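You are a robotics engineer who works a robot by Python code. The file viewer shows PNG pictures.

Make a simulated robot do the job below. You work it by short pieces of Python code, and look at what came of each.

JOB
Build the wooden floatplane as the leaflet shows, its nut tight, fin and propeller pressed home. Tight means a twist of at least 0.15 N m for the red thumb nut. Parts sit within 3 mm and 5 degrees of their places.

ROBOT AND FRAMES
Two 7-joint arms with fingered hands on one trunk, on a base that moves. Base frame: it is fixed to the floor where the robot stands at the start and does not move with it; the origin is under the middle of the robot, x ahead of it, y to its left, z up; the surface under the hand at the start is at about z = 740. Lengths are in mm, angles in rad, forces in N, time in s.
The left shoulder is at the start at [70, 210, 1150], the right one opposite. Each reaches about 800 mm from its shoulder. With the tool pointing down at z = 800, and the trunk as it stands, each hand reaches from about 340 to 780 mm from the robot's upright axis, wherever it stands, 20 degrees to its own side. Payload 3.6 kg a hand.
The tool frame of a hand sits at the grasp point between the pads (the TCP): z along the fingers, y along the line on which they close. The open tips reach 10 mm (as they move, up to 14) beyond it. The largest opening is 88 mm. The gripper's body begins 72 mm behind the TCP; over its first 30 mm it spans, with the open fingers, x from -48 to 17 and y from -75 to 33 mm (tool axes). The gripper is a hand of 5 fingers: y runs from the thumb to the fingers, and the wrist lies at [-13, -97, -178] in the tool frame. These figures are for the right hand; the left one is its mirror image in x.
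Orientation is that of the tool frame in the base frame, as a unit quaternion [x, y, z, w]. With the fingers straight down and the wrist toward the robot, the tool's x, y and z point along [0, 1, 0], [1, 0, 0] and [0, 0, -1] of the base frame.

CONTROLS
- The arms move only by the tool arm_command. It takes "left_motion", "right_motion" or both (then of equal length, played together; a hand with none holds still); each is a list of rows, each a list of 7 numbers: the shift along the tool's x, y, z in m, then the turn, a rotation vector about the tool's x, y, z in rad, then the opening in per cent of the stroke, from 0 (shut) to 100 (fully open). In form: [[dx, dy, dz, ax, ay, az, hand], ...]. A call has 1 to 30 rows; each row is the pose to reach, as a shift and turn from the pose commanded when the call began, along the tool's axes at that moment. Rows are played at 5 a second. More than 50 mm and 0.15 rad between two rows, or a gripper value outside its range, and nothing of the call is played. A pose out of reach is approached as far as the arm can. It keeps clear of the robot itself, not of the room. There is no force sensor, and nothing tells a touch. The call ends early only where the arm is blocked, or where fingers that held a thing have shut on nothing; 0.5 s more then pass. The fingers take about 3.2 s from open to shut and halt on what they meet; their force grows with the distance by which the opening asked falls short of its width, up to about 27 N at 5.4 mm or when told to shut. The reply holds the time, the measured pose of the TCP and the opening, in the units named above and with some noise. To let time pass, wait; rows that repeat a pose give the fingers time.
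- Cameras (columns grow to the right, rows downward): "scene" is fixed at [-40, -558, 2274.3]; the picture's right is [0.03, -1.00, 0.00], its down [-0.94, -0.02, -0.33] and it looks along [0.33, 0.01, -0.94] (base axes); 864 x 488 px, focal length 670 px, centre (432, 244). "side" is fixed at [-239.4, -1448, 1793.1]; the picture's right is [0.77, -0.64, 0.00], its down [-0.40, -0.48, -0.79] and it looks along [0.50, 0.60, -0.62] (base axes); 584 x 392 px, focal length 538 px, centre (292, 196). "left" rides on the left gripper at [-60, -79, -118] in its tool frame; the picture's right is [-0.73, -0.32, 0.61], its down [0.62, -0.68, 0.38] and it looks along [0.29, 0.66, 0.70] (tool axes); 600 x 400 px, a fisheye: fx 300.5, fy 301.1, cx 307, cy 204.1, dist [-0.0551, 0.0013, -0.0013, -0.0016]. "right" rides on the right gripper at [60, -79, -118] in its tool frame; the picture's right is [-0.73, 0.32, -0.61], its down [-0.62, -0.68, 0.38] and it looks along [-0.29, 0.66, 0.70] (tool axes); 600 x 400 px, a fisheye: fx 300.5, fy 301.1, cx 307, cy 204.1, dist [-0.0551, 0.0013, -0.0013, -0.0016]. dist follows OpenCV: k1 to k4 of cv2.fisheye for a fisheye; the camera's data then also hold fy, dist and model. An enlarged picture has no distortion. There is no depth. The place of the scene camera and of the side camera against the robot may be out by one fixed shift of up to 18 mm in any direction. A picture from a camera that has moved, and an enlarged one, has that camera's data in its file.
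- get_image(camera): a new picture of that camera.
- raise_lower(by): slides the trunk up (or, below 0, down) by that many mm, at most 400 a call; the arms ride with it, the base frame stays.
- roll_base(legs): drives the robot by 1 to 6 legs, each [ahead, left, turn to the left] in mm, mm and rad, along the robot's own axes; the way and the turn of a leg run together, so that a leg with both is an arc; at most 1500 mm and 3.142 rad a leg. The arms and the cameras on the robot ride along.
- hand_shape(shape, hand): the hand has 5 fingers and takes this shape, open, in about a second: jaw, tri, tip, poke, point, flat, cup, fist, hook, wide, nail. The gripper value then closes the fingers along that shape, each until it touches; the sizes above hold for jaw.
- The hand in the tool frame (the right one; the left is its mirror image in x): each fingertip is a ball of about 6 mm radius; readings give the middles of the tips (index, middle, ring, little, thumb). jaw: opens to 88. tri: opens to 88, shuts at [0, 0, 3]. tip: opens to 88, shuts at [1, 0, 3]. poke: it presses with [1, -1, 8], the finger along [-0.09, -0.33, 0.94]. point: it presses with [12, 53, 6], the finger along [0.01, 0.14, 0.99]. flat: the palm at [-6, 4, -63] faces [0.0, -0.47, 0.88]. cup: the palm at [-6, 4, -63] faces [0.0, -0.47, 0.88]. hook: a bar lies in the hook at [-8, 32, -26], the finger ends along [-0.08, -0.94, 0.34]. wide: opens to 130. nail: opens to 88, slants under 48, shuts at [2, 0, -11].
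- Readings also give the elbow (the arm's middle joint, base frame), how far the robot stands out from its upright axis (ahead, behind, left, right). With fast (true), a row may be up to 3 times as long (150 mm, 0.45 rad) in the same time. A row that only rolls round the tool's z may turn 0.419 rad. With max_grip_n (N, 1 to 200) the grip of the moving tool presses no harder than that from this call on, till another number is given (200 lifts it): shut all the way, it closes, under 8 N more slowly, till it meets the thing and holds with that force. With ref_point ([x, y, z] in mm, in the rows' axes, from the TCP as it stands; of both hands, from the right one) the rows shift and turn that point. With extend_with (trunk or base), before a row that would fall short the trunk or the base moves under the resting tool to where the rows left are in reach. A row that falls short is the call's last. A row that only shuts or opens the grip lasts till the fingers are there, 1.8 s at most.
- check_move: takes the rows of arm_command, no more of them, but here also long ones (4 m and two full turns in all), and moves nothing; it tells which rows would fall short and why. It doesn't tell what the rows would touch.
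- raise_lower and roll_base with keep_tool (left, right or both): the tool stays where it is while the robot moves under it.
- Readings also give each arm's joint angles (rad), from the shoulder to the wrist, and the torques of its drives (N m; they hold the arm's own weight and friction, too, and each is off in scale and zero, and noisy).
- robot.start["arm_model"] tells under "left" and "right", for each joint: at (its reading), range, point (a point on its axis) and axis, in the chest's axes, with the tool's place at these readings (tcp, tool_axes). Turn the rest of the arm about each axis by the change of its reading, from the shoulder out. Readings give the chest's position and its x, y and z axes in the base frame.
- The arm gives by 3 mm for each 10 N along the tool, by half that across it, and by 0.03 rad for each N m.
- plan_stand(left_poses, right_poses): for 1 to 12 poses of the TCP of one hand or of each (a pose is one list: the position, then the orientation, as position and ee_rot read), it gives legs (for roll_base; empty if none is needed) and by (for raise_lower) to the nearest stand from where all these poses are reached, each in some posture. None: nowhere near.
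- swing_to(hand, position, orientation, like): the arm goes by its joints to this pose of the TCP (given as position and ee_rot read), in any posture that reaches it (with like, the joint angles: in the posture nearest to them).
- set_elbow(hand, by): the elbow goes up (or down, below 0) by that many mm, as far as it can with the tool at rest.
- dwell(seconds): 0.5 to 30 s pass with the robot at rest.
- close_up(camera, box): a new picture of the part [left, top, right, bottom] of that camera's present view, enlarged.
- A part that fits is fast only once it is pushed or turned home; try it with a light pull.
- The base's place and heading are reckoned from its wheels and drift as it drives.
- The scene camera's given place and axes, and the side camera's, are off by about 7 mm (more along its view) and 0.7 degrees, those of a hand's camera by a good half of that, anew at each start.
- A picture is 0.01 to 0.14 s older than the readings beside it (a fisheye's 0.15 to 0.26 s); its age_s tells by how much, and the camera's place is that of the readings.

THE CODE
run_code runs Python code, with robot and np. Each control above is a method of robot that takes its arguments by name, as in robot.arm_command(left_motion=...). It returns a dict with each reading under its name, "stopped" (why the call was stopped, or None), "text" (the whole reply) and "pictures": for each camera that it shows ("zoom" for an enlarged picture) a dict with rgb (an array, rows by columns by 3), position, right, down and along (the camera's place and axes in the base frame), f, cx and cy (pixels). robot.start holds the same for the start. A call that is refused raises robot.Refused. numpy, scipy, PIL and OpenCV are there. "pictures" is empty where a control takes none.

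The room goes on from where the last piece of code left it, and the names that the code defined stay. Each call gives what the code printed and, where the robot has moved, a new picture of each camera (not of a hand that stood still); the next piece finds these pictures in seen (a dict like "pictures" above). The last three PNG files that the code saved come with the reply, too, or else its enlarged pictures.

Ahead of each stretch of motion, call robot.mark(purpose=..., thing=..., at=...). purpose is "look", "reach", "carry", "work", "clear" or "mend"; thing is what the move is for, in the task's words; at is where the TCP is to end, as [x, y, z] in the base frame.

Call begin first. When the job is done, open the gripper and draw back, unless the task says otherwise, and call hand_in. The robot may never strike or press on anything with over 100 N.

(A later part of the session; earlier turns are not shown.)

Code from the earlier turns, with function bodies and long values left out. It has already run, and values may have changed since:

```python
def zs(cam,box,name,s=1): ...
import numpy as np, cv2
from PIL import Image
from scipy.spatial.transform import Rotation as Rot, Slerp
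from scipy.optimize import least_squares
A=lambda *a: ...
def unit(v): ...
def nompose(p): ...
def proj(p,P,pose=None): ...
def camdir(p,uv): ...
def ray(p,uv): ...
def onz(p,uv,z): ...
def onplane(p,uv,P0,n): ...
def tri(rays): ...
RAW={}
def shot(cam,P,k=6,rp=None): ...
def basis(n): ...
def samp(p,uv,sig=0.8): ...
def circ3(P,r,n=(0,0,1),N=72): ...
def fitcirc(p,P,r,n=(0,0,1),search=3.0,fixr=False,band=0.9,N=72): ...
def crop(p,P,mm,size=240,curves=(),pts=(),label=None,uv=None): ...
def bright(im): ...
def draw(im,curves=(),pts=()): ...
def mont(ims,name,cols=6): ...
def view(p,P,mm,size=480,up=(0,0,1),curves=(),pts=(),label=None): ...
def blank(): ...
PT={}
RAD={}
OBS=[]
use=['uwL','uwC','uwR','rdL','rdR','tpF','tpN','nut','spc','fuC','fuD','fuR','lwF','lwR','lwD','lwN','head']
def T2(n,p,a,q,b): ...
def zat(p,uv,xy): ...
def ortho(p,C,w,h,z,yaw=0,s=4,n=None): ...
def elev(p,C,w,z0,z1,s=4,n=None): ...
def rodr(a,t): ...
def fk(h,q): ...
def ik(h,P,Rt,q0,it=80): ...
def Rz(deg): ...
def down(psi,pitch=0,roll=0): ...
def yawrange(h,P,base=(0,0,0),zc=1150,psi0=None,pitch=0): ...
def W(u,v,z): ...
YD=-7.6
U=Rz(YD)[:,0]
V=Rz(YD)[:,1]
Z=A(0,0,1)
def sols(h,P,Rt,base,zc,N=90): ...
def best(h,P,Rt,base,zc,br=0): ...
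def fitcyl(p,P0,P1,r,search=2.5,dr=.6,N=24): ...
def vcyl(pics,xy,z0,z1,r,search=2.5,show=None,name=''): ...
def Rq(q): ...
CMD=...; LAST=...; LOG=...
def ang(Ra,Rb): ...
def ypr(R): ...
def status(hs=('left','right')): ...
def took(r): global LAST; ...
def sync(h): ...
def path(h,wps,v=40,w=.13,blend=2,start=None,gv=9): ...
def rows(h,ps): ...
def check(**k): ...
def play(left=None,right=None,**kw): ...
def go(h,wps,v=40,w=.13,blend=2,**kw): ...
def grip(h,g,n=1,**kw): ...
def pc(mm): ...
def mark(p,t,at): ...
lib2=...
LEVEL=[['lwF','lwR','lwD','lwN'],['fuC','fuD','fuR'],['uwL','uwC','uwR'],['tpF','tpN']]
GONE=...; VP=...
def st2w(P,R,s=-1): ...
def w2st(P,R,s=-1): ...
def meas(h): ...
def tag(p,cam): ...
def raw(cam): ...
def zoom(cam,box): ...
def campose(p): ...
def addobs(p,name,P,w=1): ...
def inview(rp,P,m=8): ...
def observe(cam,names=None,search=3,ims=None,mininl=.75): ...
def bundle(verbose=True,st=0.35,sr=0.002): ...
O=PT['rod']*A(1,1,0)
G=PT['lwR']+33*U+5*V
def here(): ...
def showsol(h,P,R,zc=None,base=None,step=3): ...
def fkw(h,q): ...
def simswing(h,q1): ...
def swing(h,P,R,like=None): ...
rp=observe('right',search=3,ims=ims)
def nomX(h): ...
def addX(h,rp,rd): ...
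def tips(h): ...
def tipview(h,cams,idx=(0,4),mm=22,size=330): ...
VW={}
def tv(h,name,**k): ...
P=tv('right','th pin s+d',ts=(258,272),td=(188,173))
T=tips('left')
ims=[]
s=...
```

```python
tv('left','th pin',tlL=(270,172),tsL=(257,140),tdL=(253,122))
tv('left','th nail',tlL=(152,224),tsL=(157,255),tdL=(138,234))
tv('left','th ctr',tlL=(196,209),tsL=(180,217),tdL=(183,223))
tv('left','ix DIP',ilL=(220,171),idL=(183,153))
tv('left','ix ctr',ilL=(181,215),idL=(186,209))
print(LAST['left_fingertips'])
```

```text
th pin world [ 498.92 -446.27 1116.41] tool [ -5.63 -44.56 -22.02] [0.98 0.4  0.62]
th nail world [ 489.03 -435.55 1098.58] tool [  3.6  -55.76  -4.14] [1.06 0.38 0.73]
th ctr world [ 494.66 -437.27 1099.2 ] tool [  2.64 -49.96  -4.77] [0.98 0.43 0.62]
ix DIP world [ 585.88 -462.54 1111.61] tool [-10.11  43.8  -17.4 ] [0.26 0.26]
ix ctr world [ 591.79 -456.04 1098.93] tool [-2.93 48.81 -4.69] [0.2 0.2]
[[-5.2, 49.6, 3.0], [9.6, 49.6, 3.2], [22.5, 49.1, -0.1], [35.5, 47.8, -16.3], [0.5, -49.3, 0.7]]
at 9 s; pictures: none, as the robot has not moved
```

```python
def wrench(h,ref,cur=None):
    cur=cur or LAST;q=A(cur[h+'_joint angles']);p,R,Ps,As=fk(h,q);J=np.cross(As,p-Ps).T/1000
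    dt=A(cur[h+'_joint torques'])-A(ref[h+'_joint torques']);w=1/A(.5,.5,.3,.3,.1,.1,.1)
    F=-np.linalg.lstsq(J.T*w[:,None],dt*w,rcond=None)[0];print('dtau',dt,'F on hand',Rz(here()[2])@F)
ref=LAST
Gc=G-2*V
go('right',[(A(Gc[0],Gc[1],775),None,pc(74),20),(A(Gc[0],Gc[1],760),None,None,7)])
wrench('right',ref);print(LAST['right_fingertips'])
observe('right',['lwR','lwD','lwN','fuR','fuD','fuC','rdL','rdR','head']);bundle(False)
mont(tipview('right',['right','side','scene'],size=400),'a.png',3)
```

```text
right P [ 479.95 -615.61  765.53] ypr [82.45  0.59 -0.19] err [-0.62  0.31  5.53] [ 0.56 -0.27  0.05] w 71.4 q [ 1.29  0.8  -1.8   1.23  2.27 -0.92 -1.53] zc 1151.2 t 10.6
dtau [-4.05 -0.35 -3.87 -0.88 -0.49 -0.05 -0.05] F on hand [ 0.53 -0.33  9.53]
[[4.9, 42.8, 2.7], [-9.2, 41.6, 1.5], [-23.2, 42.6, 0.2], [-35.9, 41.0, -12.8], [-0.5, -42.5, 1.3]]
right rdL(1.9 4.3) rdR(0.9 2.6) head(0.4 0.1)
stand [ 0.08 -3.22 -0.97] -0.31 sd [0.96 0.52 1.74] ('right3', '[-0.02 -0.61 -0.25]', '[ 1.69 -0.4   2.06]') ('right4', '[ 0.32  0.6  -0.09]', '[-1.35 -1.84 -2.62]')
rms 0.054 bad []
at 11 s; pictures: scene, right, side, a.png
```

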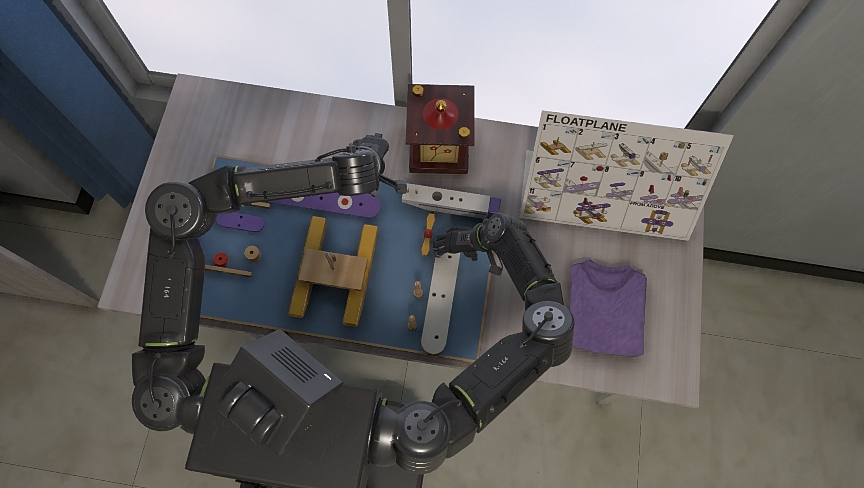

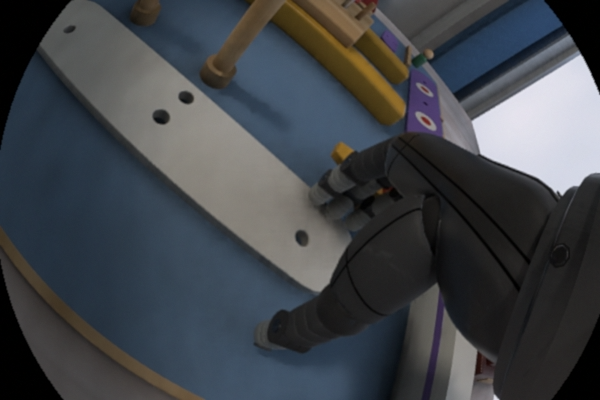

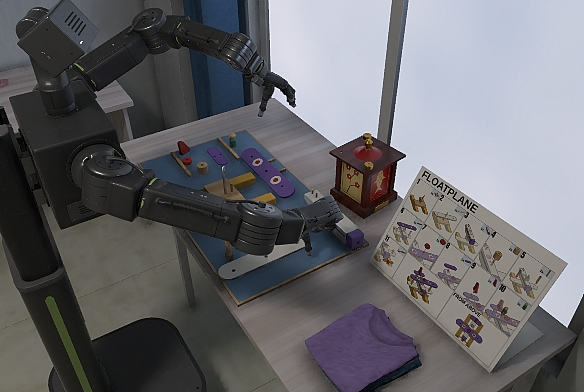

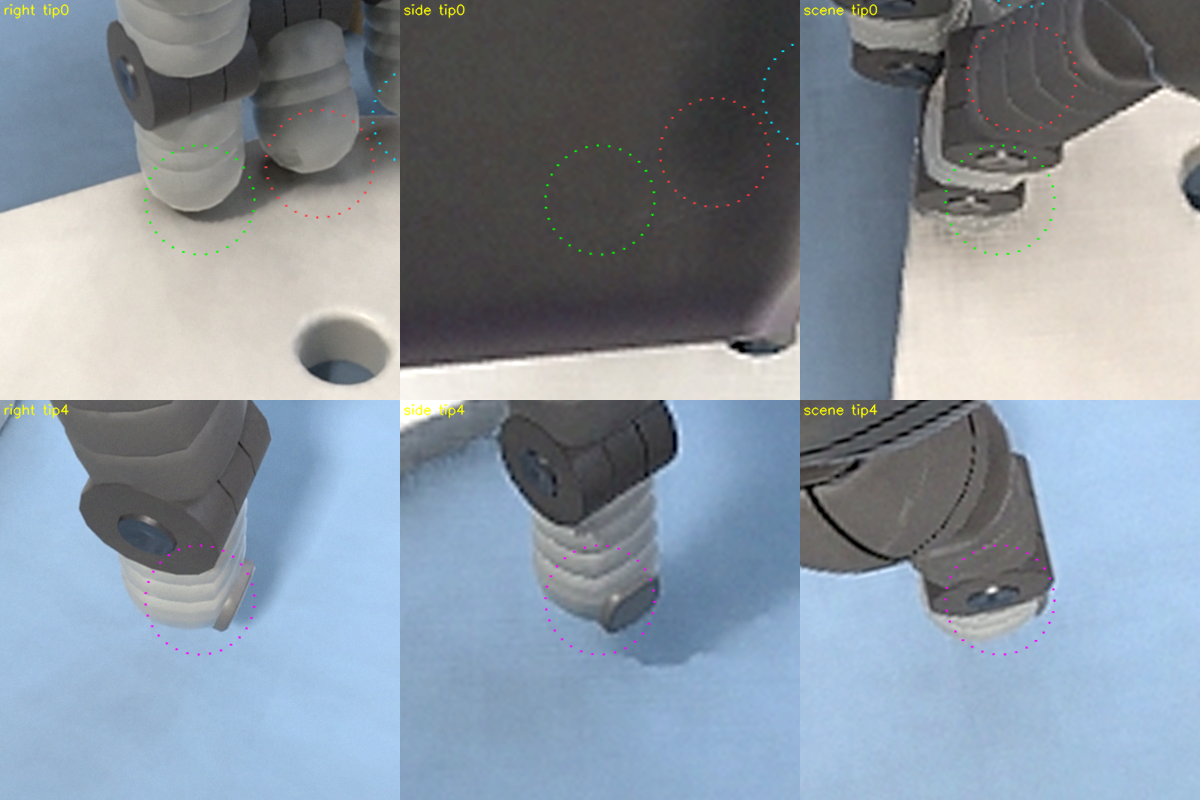

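```python
GONE|={'lwF','lwR','lwD','lwN'}
S=RAW['scene'];ims=[]
for k,uv in{'lwR2':(443.5,296),'lwD2':(434.5,295),'lwN2':(437,337.5),'lwF2':(450,257)}.items():
    PT[k]=onz(S,uv,761.27);RAD[k]=RAD[k[:3]];s=shot('scene',PT[k]);Q,rr,inl=fitcirc(s,PT[k],RAD[k],search=3);PT[k]=Q;print(k,Q,inl);use.append(k)
PT['lwF2']=2*PT['lwR2']-PT['lwN2']
LEVEL.append(['lwR','lwF2','lwR2','lwD2','lwN2'])
for c in['scene','side','right','left']: observe(c,search=3)
lib2=lib2.replace("np.diff(S[:,2])/.1]","np.diff(S[:,2])/.1,[(S[0,2]-3.4)/.3]]").replace("LEVEL=[['lwF','lwR','lwD','lwN'],","LEVEL=[['lwF','lwR','lwD','lwN','lwF2','lwR2','lwD2','lwN2'],");open('lib2.py','w').write(lib2);exec(lib2)
bundle()
d=PT['lwF2']-PT['lwN2'];yw=np.degrees(np.arctan2(d[1],d[0]));print(PT['lwR2'],yw,np.linalg.norm(d));status('right')
for k in['stF','stN']: vcyl([shot(c,PT[k]) for c in['scene','left']],PT[k],780,825,7,2.5,None,k)
s=zoom('scene',[380,190,510,370]);Image.fromarray(bright(s['rgb'])).save('a.png')
```

```text
lwR2 [ 384.04 -583.89  761.27] 1.0
lwD2 [ 386.92 -562.01  761.27] 1.0
lwN2 [ 284.92 -570.59  761.27] 0.8611111111111112
lwF2 [ 483.18 -597.32  761.27] 0.9166666666666666
scene uwC(0.1 -0.0) uwR(0.1 -0.1) rdR(0.1 -0.0) tpF(0.1 0.1) tpN(0.1 0.0) nut(0.0 0.0) spc(0.0 0.0) fuC(0.0 -0.0) fuD(0.0 -0.0) fuR(0.0 -0.0) lwR2(-0.0 -0.0) lwD2(0.0 -0.0) lwN2(0.0 -0.0) lwF2(0.1 -0.1)
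side uwL(-0.1 -0.0) uwC(-0.1 -0.1) uwR(0.1 0.1) rdL(-0.1 0.0) rdR(-0.0 -0.1) tpF(0.0 0.2) tpN(0.1 0.1) nut(-0.1 -0.1) spc(-0.2 -0.2) head(0.0 0.0) lwR2(0.0 -0.0) lwN2(0.0 0.2)
right uwL(0.0 0.1) uwC(-0.0 -0.2) rdL(0.1 -0.0) rdR(-0.0 0.1) head(0.0 -0.0) lwR2(0.3 -0.5) lwD2(0.2 -0.8) lwF2(-0.5 -0.3)
left uwL(0.6 -2.3) uwR(0.5 -2.3) rdR(0.5 -2.3) fuC(0.5 -2.0) fuD(0.5 -2.0) fuR(0.4 -1.8) head(1.1 -1.2) lwR2(0.8 -2.0) lwD2(0.8 -2.1)
left [1.92 3.4  4.13] [0.2  0.1  0.07] sd [0.57 0.81 0.53]
right [1.02 0.6  4.57] [-0.06  0.25 -0.28] sd [0.42 0.4  0.44]
stand [-0.13 -3.11  3.27] -0.27 sd [0.95 0.5  0.31] ('right4', '[ 0.54  0.52 -0.38]', '[-1.   -3.17 -1.53]') ('left4', '[-0.85  0.78  0.04]', '[-0.27  0.5   0.17]')
rms 0.058 bad []
[ 384.08 -583.98  761.27] -7.672128607581989 199.93806233649644
right P [ 480.22 -615.55  769.97] ypr [82.51  0.59 -0.19] err [-0.62  0.31  5.53] [ 0.56 -0.27  0.05] w 71.4 q [ 1.29  0.8  -1.8   1.23  2.27 -0.92 -1.53] zc 1151.2 t 10.6
stF [ 389.46 -524.  ] res [-0. -0.] r [6.98 7.05]
stN [ 310.47 -513.37] res [0.01 0.01] r [7.05 7.13]
at 11 s; pictures: a.png
```

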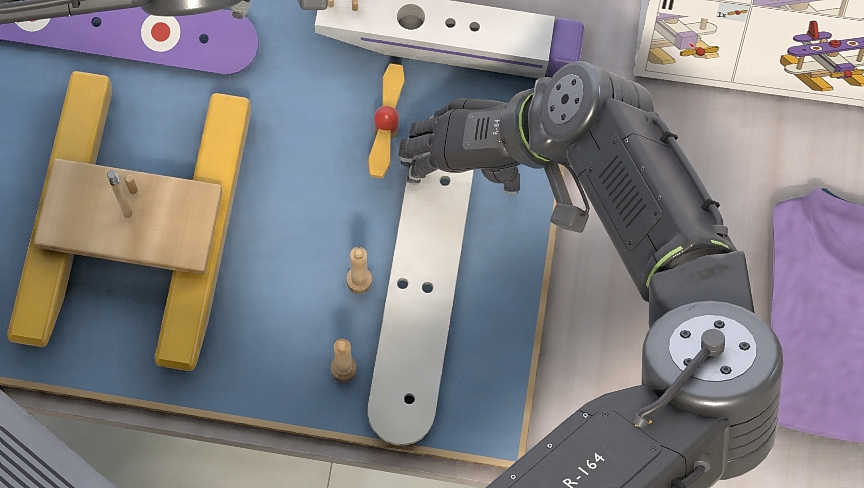

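```python
print([l['left_position'] for l in LOG],[l['robot x, y, heading'] for l in LOG],raw('left')['position'])
G=PT['lwR2']+34*U+3.5*V
mark('mend','lower wing',[G[0],G[1],762])
P0=CMD['right'][0]
go('right',[(A(P0[0],P0[1],792),None,None,14),(A(G[0],G[1],792)-8*V,None,pc(70),25),(A(G[0],G[1],780),down(82.33),None,10)])
observe('right',search=3);bundle(False);observe('scene',['lwR2','lwN2','lwD2']);print(LAST['right_fingertips'],(tips('right')-PT['lwR2'])@A([U,V,Z]).T);blank()
```

```text
[[546.4, -441.2, 1096.0], [544.6, -442.8, 1095.5], [544.6, -442.8, 1095.5], [544.1, -443.4, 1095.6]] [[-11.7, -323.3, -0.127], [-11.7, -323.3, -0.127], [-11.7, -323.3, -0.127], [-11.7, -323.3, -0.127]] [ 459.6 -493.4 1213.4]
right P [ 417.56 -585.36  779.87] ypr [82.51 -0.11 -0.01] err [-0.68 -0.35 -0.13] [-0.11  0.01  0.18] w 69.4 q [ 1.36  0.96 -1.91  1.63  2.11 -0.74 -1.3 ] zc 1150.9 t 12.6
right uwL(-0.7 -3.6) fuD(-0.7 0.8) fuR(-0.7 1.0) head(1.2 -0.8) lwR2(1.7 0.7) lwD2(1.7 0.5) lwN2(2.7 0.4)
stand [-2.13 -2.7   3.29] 0.1 sd [0.86 0.49 0.31] ('left4', '[-0.83  0.75  0.06]', '[-0.07  0.64  0.51]') ('right5', '[-0.6  -0.53 -1.59]', '[ 0.82 -0.16  0.76]')
rms 0.059 bad []
scene lwR2(-0.0 -0.0) lwN2(0.0 -0.0) lwD2(-0.0 0.0)
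[[5.3, 40.1, 2.9], [-8.7, 40.9, 2.9], [-23.1, 42.3, -0.6], [-36.3, 42.3, -12.4], [0.3, -40.6, 1.8]] [[ 27.35  43.41  15.64]
 [ 41.34  44.33  15.64]
 [ 55.73  45.85  19.14]
 [ 68.93  45.98  30.95]
 [ 33.02 -37.24  16.91]]
at 13 s; pictures: scene, right, side, z.png
```

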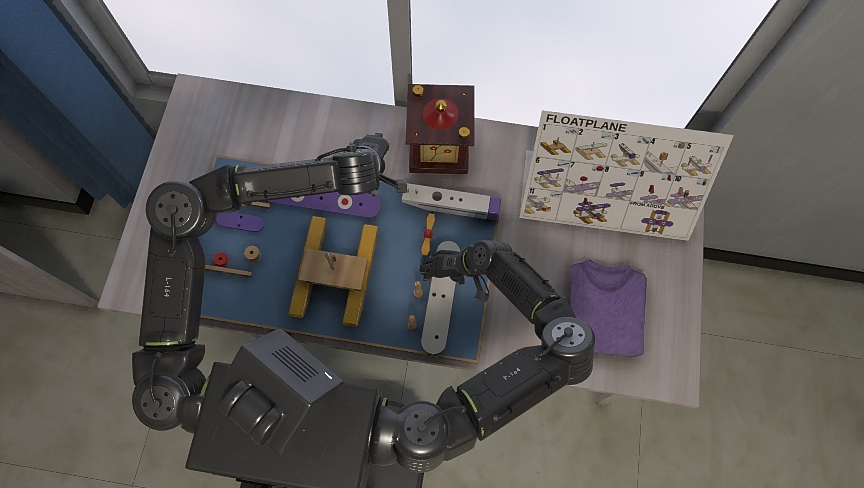

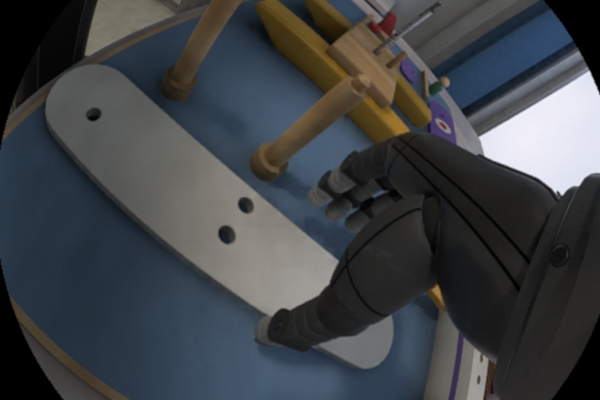

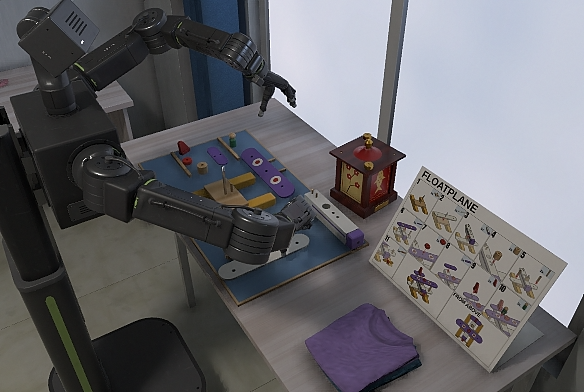

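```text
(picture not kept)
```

```python
lib2=lib2.replace("st=0.35,sr=0.002","st=0.8,sr=0.003");open('lib2.py','w').write(lib2);exec(lib2)
mark('reach','lower wing',[G[0],G[1],762]);ref=LAST
P0=CMD['right'][0]
ps=path('right',[(A(P0[0],P0[1],762.2)+1.0*V,None,None,7)])
ps+=[(ps[-1][0],ps[-1][1],0)]
play(right=ps,max_grip_n=16);wrench('right',ref);print(LAST['right_fingertips'])
def look(cam,feats,search=3,ims=None,mininl=.7):
    """feats: name->(P,r,n). Returns name->(ray origin, dir, centre on its plane)"""
    rp=RAW[cam] if cam in RAW else raw(cam);out={}
    for k,(P,r,n) in feats.items():
        if not inview(rp,P):continue
        s=shot(cam,P,rp=rp);Q,rr,inl=fitcirc(s,P,r,n,search=search);ok=inl>mininl and abs(rr-r)<.35
        if ok: c=campose(s)[0];out[k]=(c,unit(Q-c),Q)
        if ims is not None: ims.append(crop(s,Q,rr*1.7,110,[circ3(Q,rr,n,24)],label='%s %.1f%s'%(k,inl,'' if ok else ' X')))
    print(cam,' '.join('%s%s'%(k,v[2]-feats[k][0]) for k,v in out.items()));return out
F={k:(PT[k],RAD[k],Z) for k in['lwR2','lwD2','lwN2','lwF2']}
for c in['scene','side','right']: look(c,F)
mont(tipview('right',['right','side'],size=330),'a.png',4)
```

```text
right P [ 418.1  -583.62  762.99] ypr [82.87  0.    0.  ] err [0.09 0.05 0.79] [0.   0.   0.18] w 51.7 q [ 1.31  0.93 -1.89  1.59  2.12 -0.73 -1.33] zc 1150.9 t 15.6
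dtau [ 0.61  0.23 -0.81  0.56 -0.08 -0.02  0.08] F on hand [ 0.42 -0.1   0.62]
[[5.0, 31.8, 2.6], [-8.8, 33.3, 3.3], [-23.2, 31.7, 0.6], [-35.7, 28.6, -9.8], [1.4, -33.3, 2.5]]
scene lwR2[-0.16  1.91  0.  ] lwD2[0.06 1.91 0.  ] lwN2[0.06 2.48 0.  ]
side lwN2[0.1  2.56 0.  ] lwF2[0.13 1.31 0.  ]
right lwR2[1.34 1.8  0.  ] lwD2[1.57 1.92 0.  ] lwN2[0.72 2.39 0.  ]
at 16 s; pictures: scene, right, side, a.png
```

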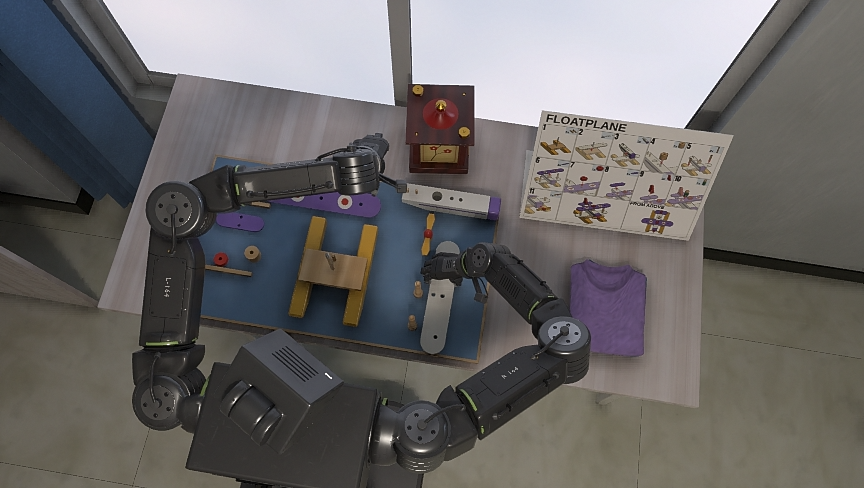

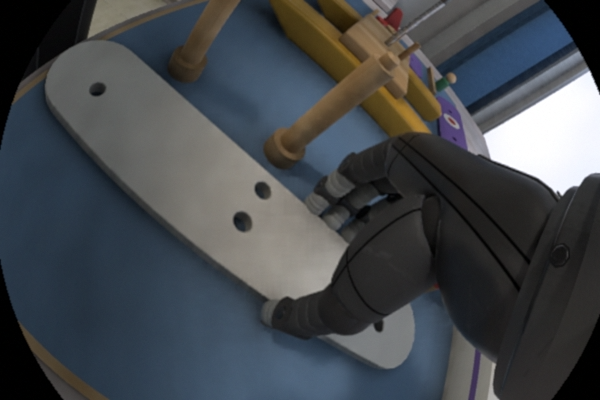

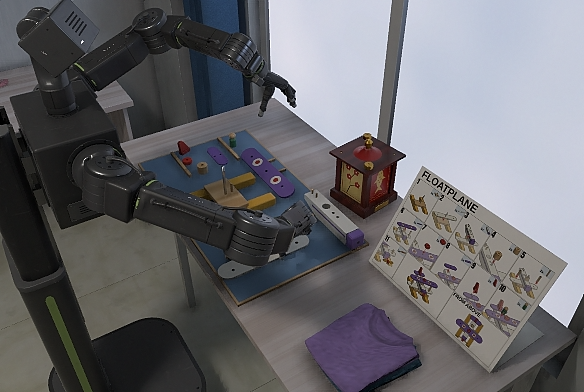

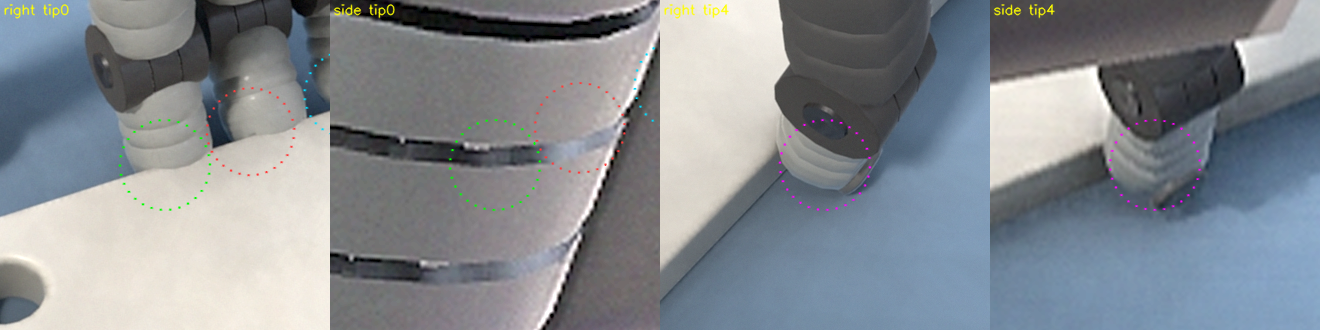

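```python
lib6=r'''
def fitpart(model,obs,P0,R0,sp=5,sr=.1,planes=(),verbose=True):
    """obs: list of dict name->(c,d,..); pose of the part with a weak prior. sp, sr may be 3-vectors"""
    L=[(model[k][0],v[0],A(basis(v[1]))) for o in obs for k,v in o.items()]
    def f(x):
        R=Rot.from_rotvec(x[3:]).as_matrix()@R0;P=P0+x[:3]
        return np.concatenate([E@(P+R@m-c)/.08 for m,c,E in L]+[[n@(P+R@m-q)/.1] for m,q,n in planes]+[x[:3]/sp,x[3:]/sr])
    s=least_squares(f,np.zeros(6),x_scale=[1,1,1,.01,.01,.01]);x=s.x;sd=np.sqrt(np.diag(np.linalg.inv(s.jac.T@s.jac)))
    P,R=P0+x[:3],Rot.from_rotvec(x[3:]).as_matrix()@R0
    if verbose: print('part P',P,'yaw,pitch,roll',Rot.from_matrix(R).as_euler('ZYX',degrees=True),'res',(np.abs(s.fun[:-6]).max()*.08).round(2),'sd',sd[:3],np.degrees(sd[3:]))
    return P,R
def feats(model,P,R): return {k:(P+R@v[0],v[1],R@(v[2] if len(v)>2 else Z)) for k,v in model.items()}
def track(model,P,R,cams,search=3,ims=None,**kw):
    return fitpart(model,[look(c,feats(model,P,R),search,ims) for c in cams],P,R,**kw)
# part frames: origin = top of the rod hole, x toward the tail, z up
MLW={'R':(A(0,0,0),5.),'D':(A(22,0,0),5.),'L':(A(0,100,0),4.8),'Rt':(A(0,-100,0),4.8)}
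MFU={'R':(A(0,0,0),4.8),'D':(A(22,0,0),4.8),'C':(A(58,0,0),12.8)}
MUW={'R':(A(0,0,0),4.75),'L':(A(0,100,0),4.55),'Rt':(A(0,-100,0),4.55),'dL':(A(0,60,.05),18.2),'dR':(A(0,-60,.05),18.2)}
def rel(h,P,R):
    T,Q=meas(h);return Q.T@(P-T),Q.T@R
def absol(h,p,r,pose=None):
    T,Q=pose or meas(h);return T+Q@p,Q@r
def toolfor(p,r,P,R):
    Q=R@r.T;return P-Q@p,Q
def moved(h,P,R,P2,R2):
    """commanded pose that takes the held part from (P,R) to (P2,R2)"""
    D=R2@R.T;T=meas(h)[0];return CMD[h][0]+(P2+D@(T-P)-T),D@CMD[h][1]
def uvz(P): return (A(P)-O)@A([U,V,Z]).T
'''
open('lib6.py','w').write(lib6);exec(lib6)
GONE|={'lwF2','lwR2','lwD2','lwN2'}
Pw,Rw=PT['lwR2']+A(0,1.9,0),Rz(82.0)
hold=rel('right',Pw,Rw);print(hold[0])
mark('carry','lower wing',W(5,-34,810))
go('right',[(CMD['right'][0]+A(0,0,30),None,None,12)])
Pw,Rw=track(MLW,*absol('right',*hold),['right'],search=4);hold=rel('right',Pw,Rw);print(hold[0],LAST['right_fingertips'])
track(MLW,Pw,Rw,['scene','side']);blank()
```

```text
[33.96 -2.7   1.72]
right P [ 417.21 -584.22  793.59] ypr [82.87 -0.11 -0.12] err [-0.81 -0.55  1.39] [-0.12 -0.11  0.18] w 51.9 q [ 1.41  0.97 -1.93  1.66  2.12 -0.75 -1.27] zc 1149.4 t 17.0
right R[ 0.79 -0.36  0.  ] D[ 0.91 -0.78  0.  ]
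part P [ 384.06 -582.85  791.45] yaw,pitch,roll [81.33  1.12 -0.13] res 0.0 sd [1.09 2.31 3.82] [2.37 5.68 0.52]
[33.06 -2.75  2.07] [[5.0, 31.8, 2.6], [-8.8, 33.3, 3.3], [-23.2, 31.7, 0.6], [-35.7, 28.6, -9.8], [1.4, -33.3, 2.5]]
scene R[-0.94  0.95 -0.02] D[-0.84  1.04 -0.02] L[-1.36  0.83 -0.02]
side L[-2.73 -3.11  0.06] Rt[ 0.85  2.54 -0.05]
part P [ 383.61 -581.91  790.08] yaw,pitch,roll [81.37  0.94 -1.92] res 0.09 sd [0.06 0.05 0.1 ] [0.94 0.15 0.05]
at 17 s; pictures: scene, right, side, z.png
```

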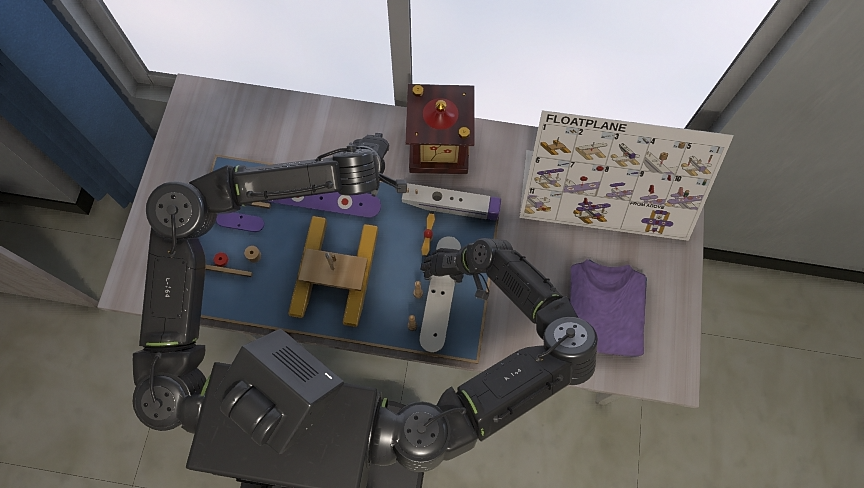

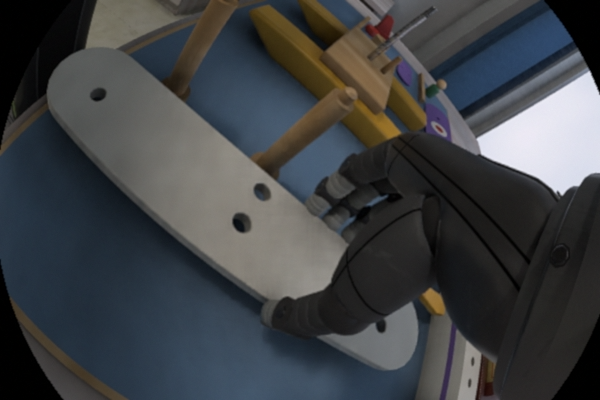

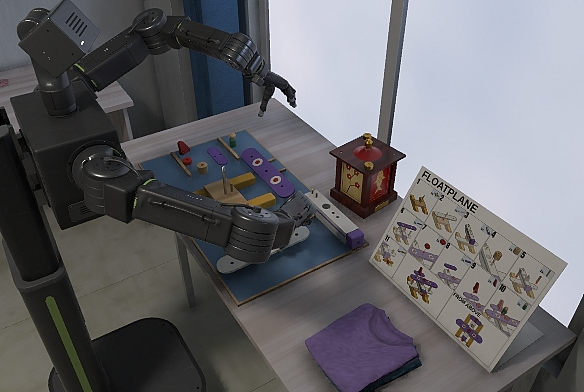

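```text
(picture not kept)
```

```python
Pw,Rw=track(MLW,Pw,Rw,['scene','side'],sr=A(.01,.1,.1));hold=rel('right',Pw,Rw)
Tt,Rt=toolfor(*hold,W(0,0,921),Rz(YD));print(Tt,ypr(Rt))
P0=CMD['right'][0]
ps=path('right',[(A(P0[0],P0[1],890),None,None,28),(A(P0[0],P0[1]+35,932),down(70),None,28),(Tt+A(0,-12,10),Rt,None,30),(Tt,Rt,None,12)],w=.12)
r=check(right=ps+path('right',[(Tt-A(0,0,113),None,None)],start=ps[-1]))
if 'fall short' not in r['text']:
    play(right=ps);print(LAST['right_fingertips'])
blank()
```

```text
scene R[-0.93  0.95 -0.02] D[-0.84  1.04 -0.02] L[-1.36  0.83 -0.02]
side L[-2.73 -3.1   0.06] Rt[ 0.85  2.53 -0.05]
part P [ 383.61 -581.91  790.07] yaw,pitch,roll [81.37  0.87 -1.92] res 0.09 sd [0.05 0.05 0.1 ] [0.49 0.09 0.04]
[ 429.33 -356.73  923.43] [-6.12  0.81  1.77]
check 25 every row is in reach
right fingertips at the last pose, as now bent (base frame): [[464.0, -352.0, 805.0], [463.0, -366.0, 804.0], [461.0, -380.0, 807.0], [455.0, -393.0, 816.0], [399.0, -349.0, 804.0]]
right P [ 430.02 -357.8   924.79] ypr [-5.92  0.89  1.67] err [ 0.69 -1.07  1.36] [-0.11 -0.06  0.21] w 51.7 q [ 1.85  0.24 -2.01  2.09  0.95 -1.31  2.02] zc 1149.7 t 22.0
[[5.0, 31.8, 2.6], [-8.8, 33.3, 3.3], [-23.2, 31.7, 0.6], [-35.7, 28.6, -9.8], [1.4, -33.3, 2.5]]
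at 22 s; pictures: scene, right, side, z.png
```

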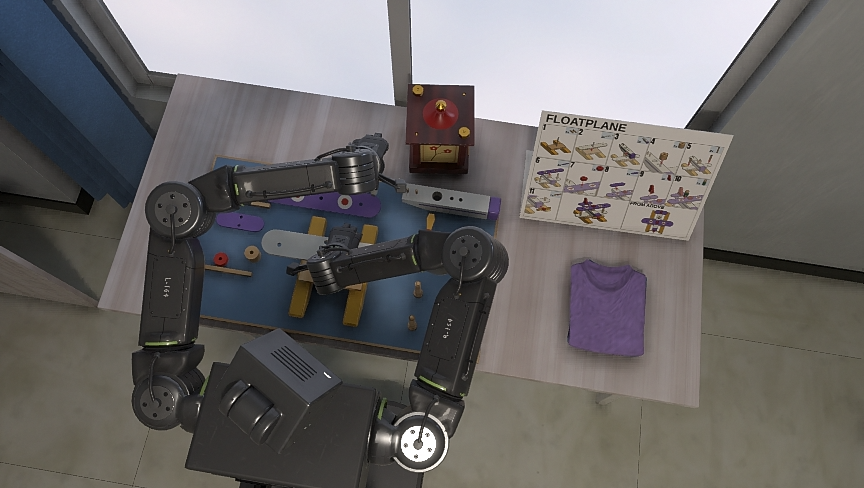

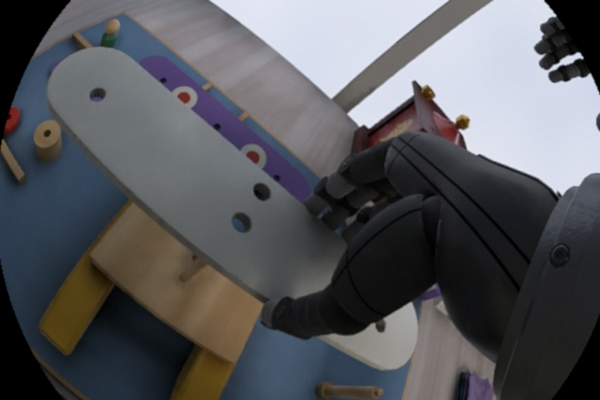

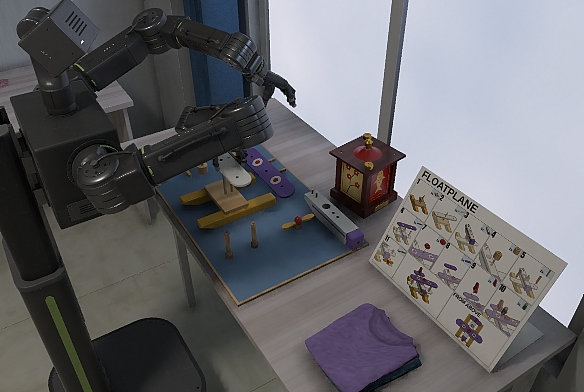

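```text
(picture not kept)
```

```python
observe('right',search=4);observe('left',search=4);bundle()
ims=[]
Pw,Rw=track(MLW,*absol('right',*hold),['right','scene','side','left'],search=4,ims=ims,sr=A(.1,.015,.1),sp=5);print(uvz(Pw))
mont(ims,'a.png',12);ims=[]
vcyl([shot(c,W(0,0,815)) for c in['side','right']],PT['rod'],805,825,4,2.5,ims,'rod');vcyl([shot(c,W(0,0,850)) for c in['side']],PT['rod'],830,860,4,2.5,ims,'rod');print(PT['rod'])
mont(ims,'b.png')
```

```text
right uwL(0.6 -1.2) uwC(0.6 -1.5) uwR(0.7 -1.5) spc(0.5 -0.8) head(0.8 -0.6)
left uwL(-2.1 1.2) uwR(-2.0 1.0) rdR(-2.0 1.0) fuC(-2.5 1.3) fuD(-2.3 1.3) fuR(-2.4 1.5) head(-2.4 0.8)
left [2.4  1.66 4.29] [0.38 0.18 0.28] sd [0.69 0.78 0.66]
right [0.02 1.21 3.64] [-0.19  0.4  -0.03] sd [0.52 0.53 0.48]
stand [-1.71 -2.24  3.27] 0.04 sd [0.65 0.5  0.31] ('right8', '[-1.18  0.14 -0.18]', '[-0.09  2.08  0.61]') ('left8', '[-0.69 -1.14  0.28]', '[ 1.91  0.66 -0.71]')
rms 0.051 bad []
right R[-1.52  3.96 -0.01] D[-1.39  3.98 -0.01] L[-2.05  4.49 -0.01]
scene L[-2.11  3.68 -0.01]
side R[-1.72  4.14 -0.01] D[-1.5   4.26 -0.01] Rt[-2.19  3.68 -0.01]
left 
part P [ 430.2  -319.65  922.35] yaw,pitch,roll [-7.33 -0.83  0.05] res 0.37 sd [0.05 0.04 0.07] [0.06 0.24 0.03]
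[ -1.34   3.2  922.35]
rod [ 431.16 -322.81] res [ 0. -0.] r [3.97 3.97]
rod [ 431.06 -322.97] res [-0.] r [3.92]
[ 431.1 -323.   902.8]
at 22 s; pictures: a.png, b.png
```

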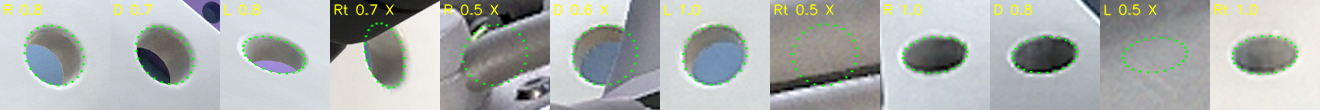

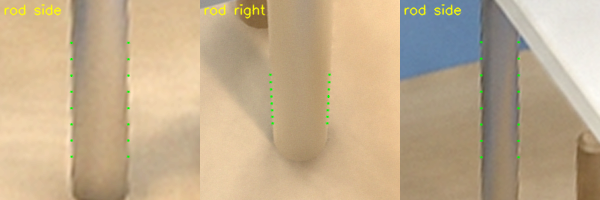

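```python
PT['rod'][:2]=[431.12,-322.9];O=PT['rod']*A(1,1,0)
def step(h,Pw,Rw,P2,R2,v=5,**kw):
    global hold
    hold=rel(h,Pw,Rw);T,R=moved(h,Pw,Rw,P2,R2);go(h,[(T,R,None,v)],**kw);return absol(h,*hold)
def locate(cam,names=None,search=3):
    """pose of this hand view only, from the fixed features"""
    rp=observe(cam,names,search);v=rp['v'];ob=[o for o in OBS if o['v']==v]
    def f(x):
        VP[v]=x.copy();c,R=campose(rp)
        return np.concatenate([A(basis(R@o['d']))@(PT[o['name']]-c)/.08 for o in ob]+[x[:3]/1.,x[3:]/.003])
    s=least_squares(f,np.zeros(6),x_scale=[1,1,1,.003,.003,.003],loss='soft_l1',f_scale=2);f(s.x)
    print('  located',s.x[:3],s.x[3:]*1000,'res',(abs(s.fun[:-6]).max()*.08).round(2) if ob else None);return rp
Pw,Rw=step('right',Pw,Rw,W(0,0,914),Rz(YD)@rodr(A(0,1,0),-.005),v=4)
locate('right');Pw,Rw=track(MLW,Pw,Rw,['right','scene','side'],sr=A(.1,.01,.1));print(uvz(Pw))
track(MLW,Pw,Rw,['scene','side'],sr=A(.1,.01,.1));blank()
```

```text
right P [ 429.81 -359.54  915.47] ypr [-6.45  0.31  1.72] err [-0.67 -0.02  0.42] [-0.01 -0.04  0.  ] w 51.7 q [ 1.89  0.21 -2.07  2.09  0.97 -1.25  2.06] zc 1149.2 t 23.2
right uwL(0.7 -1.9) uwC(0.8 -1.8) uwR(0.9 -1.9) spc(0.8 -1.8) head(1.1 -1.5)
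  located [-1.57 -0.38 -0.76] [-0.79 -1.54  0.22] res 0.05
right R[ 2.44 -2.23  0.01] D[ 2.8  -2.4   0.01]
scene D[ 1.12 -1.77  0.  ] L[ 1.29 -1.73  0.  ]
side R[ 1.43 -0.55  0.01] D[ 1.54 -0.66  0.01] Rt[ 1.34 -0.56  0.01]
part P [ 430.77 -323.77  914.39] yaw,pitch,roll [-7.92 -0.62  0.11] res 0.66 sd [0.05 0.04 0.08] [0.08 0.24 0.04]
[ -0.23  -0.9  914.39]
scene D[-0.26  0.05 -0.  ] L[-0.27 -0.05 -0.  ]
side R[-0.29 -0.18 -0.  ] D[-0.35 -0.46 -0.  ] Rt[-0.32 -0.12 -0.  ]
part P [ 430.65 -323.69  914.1 ] yaw,pitch,roll [-7.93 -0.4   0.05] res 0.08 sd [0.06 0.07 0.12] [0.09 0.27 0.04]
at 23 s; pictures: scene, right, side, z.png
```

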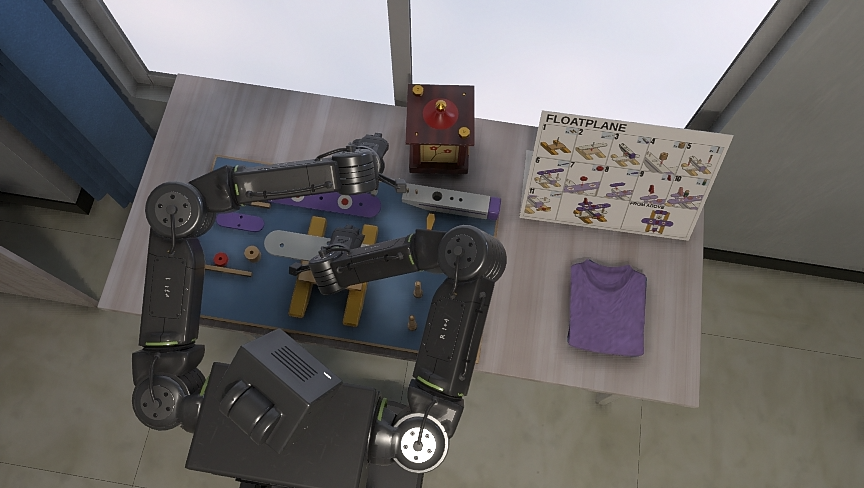

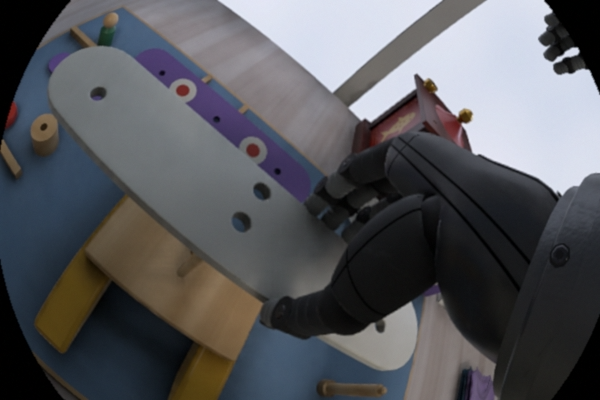

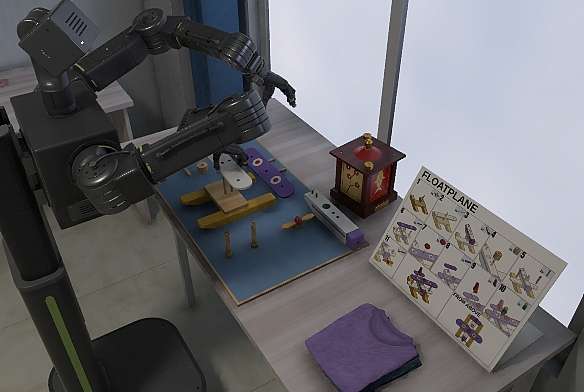

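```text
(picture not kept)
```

```python
def step(h,Pw,Rw,P2,R2,v=5,via=None,settle=1,**kw):
    global hold
    hold=rel(h,Pw,Rw);T,R=moved(h,Pw,Rw,P2,R2);wps=[(T,R,None,v)]
    if via is not None: wps=[(T+A(via),R,None,min(v,2))]+wps
    ps=path(h,wps);play(**{h:ps+[ps[-1]]*settle},**kw);return absol(h,*hold)
ref=LAST
Pw,Rw=step('right',A(430.55,-323.6,914.1),Rw,W(0,0,906),Rz(YD)@rodr(A(0,1,0),-.005),v=3,via=(0,0,6.5))
wrench('right',ref);locate('right');Pw,Rw=track(MLW,Pw,Rw,['right','scene','side'],sr=A(.1,.01,.1));print(uvz(Pw))
mont([view(shot(c,Pw),Pw,16,300)[0] for c in['right','side']],'a.png')
```

```text
right P [ 431.21 -359.64  906.77] ypr [-6.12 -0.16  1.53] err [-0.05 -0.82 -0.22] [-0.08  0.1   0.02] w 51.7 q [ 1.87  0.21 -2.08  2.07  0.96 -1.24  2.05] zc 1149.2 t 24.6
dtau [ 0.41 -0.87  0.07  0.34  0.04  0.01 -0.01] F on hand [ 0.9  -0.   -0.83]
right uwL(-0.6 -1.2) uwC(-0.5 -1.0) uwR(-0.5 -1.1) rdL(-0.6 -1.1) rdR(-0.5 -1.1) spc(-0.5 -1.4) head(0.1 -0.7)
  located [-0.58 -0.95 -0.33] [ 0.09 -0.11  0.19] res 0.09
right R[-0.1  -0.41  0.  ] L[-0.3   1.49 -0.  ]
scene L[-1.38  0.59 -0.  ]
side R[ 0.11  1.4  -0.  ] D[ 0.06  1.26 -0.  ] Rt[ 0.37 -0.8   0.  ]
part P [ 430.97 -323.88  906.42] yaw,pitch,roll [-6.76  0.25  0.74] res 0.12 sd [0.05 0.06 0.08] [0.06 0.26 0.03]
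[ -0.02  -0.99 906.42]
at 25 s; pictures: scene, right, side, a.png
```

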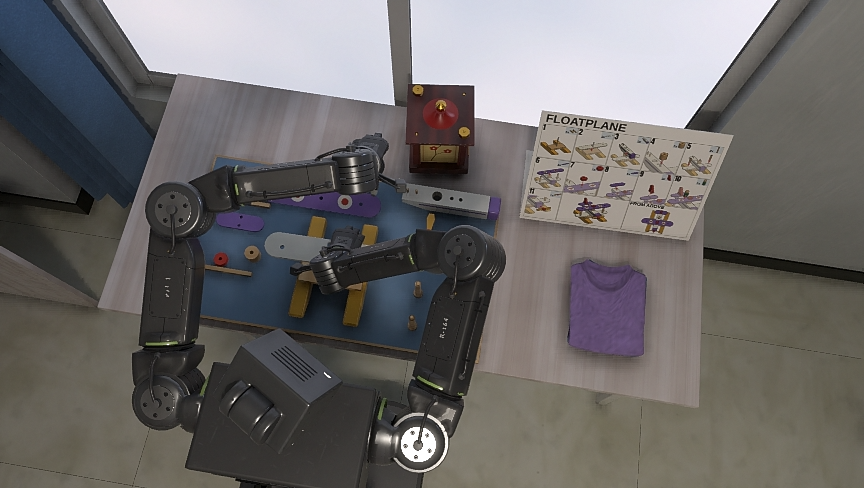

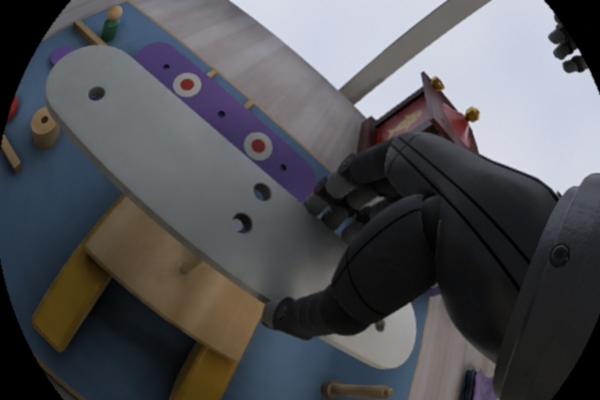

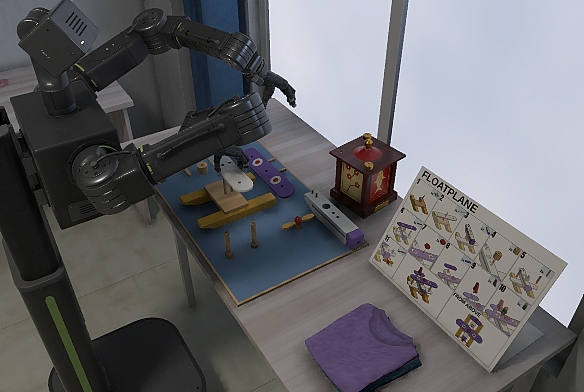

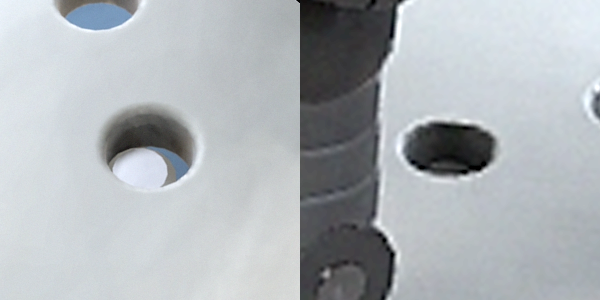

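```python
ref=LAST
Pw,Rw=step('right',Pw,Rw,W(0,0.3,842),Rz(YD+.2)@rodr(A(1,0,0),.005),v=9,via=(0,0,62))
wrench('right',ref);locate('right');Pw,Rw=track(MLW,Pw,Rw,['right','scene','side'],sr=A(.1,.01,.1));print(uvz(Pw),uvz(Pw+Rw@A(22,0,0)),uvz(PT['dow']))
mont([view(shot(c,Pw,3),Pw,40,400)[0] for c in['right','side']],'a.png')
```

```text
right P [ 430.61 -357.64  843.47] ypr [-6.61  0.24  1.47] err [-0.44 -0.1   0.6 ] [ 0.29 -0.1   0.17] w 51.7 q [ 1.73  0.15 -2.17  2.    0.79 -1.23  2.14] zc 1149.3 t 27.2
dtau [-0.24 -1.    0.21  0.75 -0.06  0.03  0.05] F on hand [ 1.21 -0.35 -1.18]
right uwL(-1.8 -1.3) uwC(-1.7 -0.7) uwR(-1.7 -0.2) tpF(-1.6 -1.9) tpN(-1.5 -1.9)
  located [ 0.26 -0.91 -0.81] [2.09 1.3  0.26] res 0.09
right L[ 1.07 -0.8  -0.  ]
scene L[ 0.46 -0.45 -0.  ]
side D[-0.01 -1.37 -0.02] Rt[-0.15 -1.21 -0.01]
part P [ 431.09 -322.57  842.87] yaw,pitch,roll [-7.37  0.68  0.9 ] res 0.25 sd [0.1  0.11 0.16] [0.08 0.3  0.04]
[ -0.07   0.32 842.87] [ 21.93   0.41 842.61] [ 21.98  -0.04 830.  ]
at 27 s; pictures: scene, right, side, a.png
```

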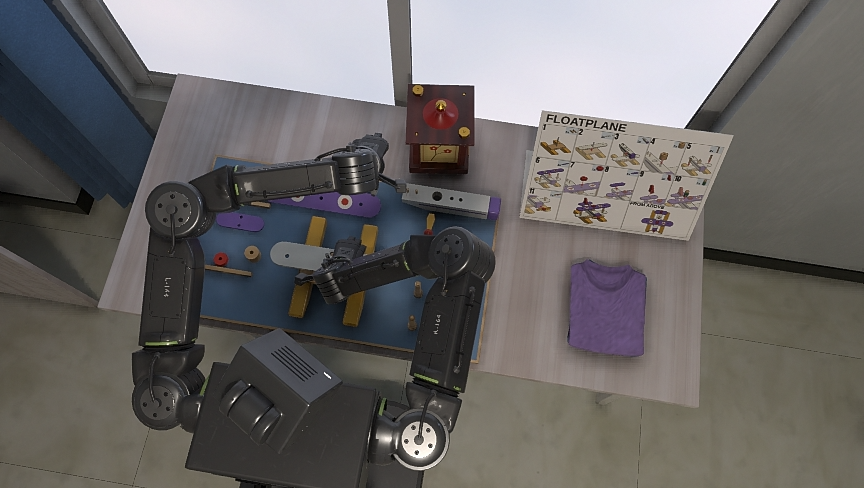

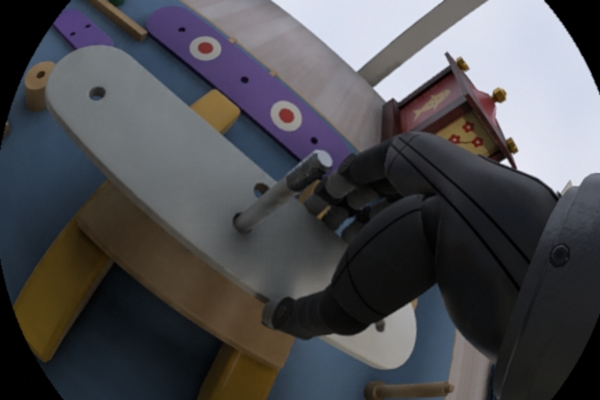

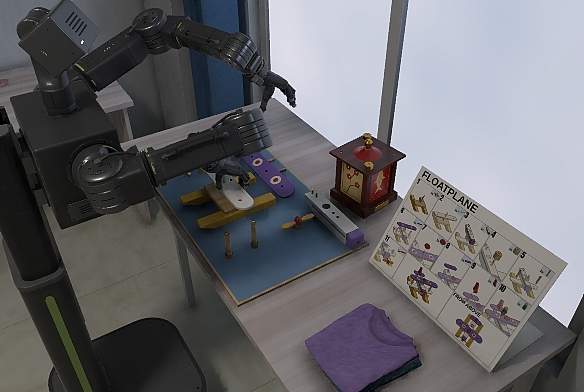

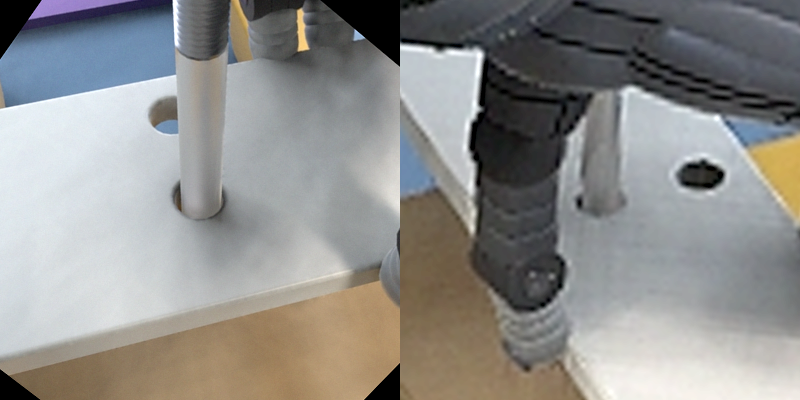

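```python
ref=LAST
Pw,Rw=step('right',Pw,Rw,W(0,0,808.2),Rz(YD),v=5)
wrench('right',ref);locate('right');Pw,Rw=track(MLW,Pw,Rw,['right','scene','side'],sr=A(.1,.01,.1));print(uvz(Pw))
mont([view(shot(c,Pw,3),Pw,40,400)[0] for c in['right','side']],'a.png')
```

```text
right P [ 431.01 -359.84  808.87] ypr [-7.02  0.7   0.45] err [ 0.08 -1.99  0.07] [ 0.21  0.12 -0.02] w 51.7 q [ 1.65  0.11 -2.22  1.93  0.72 -1.23  2.18] zc 1149.8 t 29.2
dtau [ 0.11  0.19 -0.43  0.16  0.03 -0.11 -0.04] F on hand [ 0.2   0.73 -0.06]
right uwC(-0.8 -1.4) uwR(-1.0 -1.2) rdL(-0.7 -1.3) rdR(-0.9 -1.3)
  located [-0.61 -1.34 -0.21] [ 0.34  0.97 -1.21] res 0.05
right L[ 0.46  2.33 -0.01]
scene L[-0.71  2.35 -0.  ]
side Rt[-0.38  3.18 -0.  ]
part P [ 430.64 -323.05  809.07] yaw,pitch,roll [-7.89  0.21 -0.07] res 0.33 sd [0.11 0.11 0.19] [0.1  0.57 0.04]
[ -0.46  -0.21 809.07]
at 29 s; pictures: scene, right, side, a.png
```

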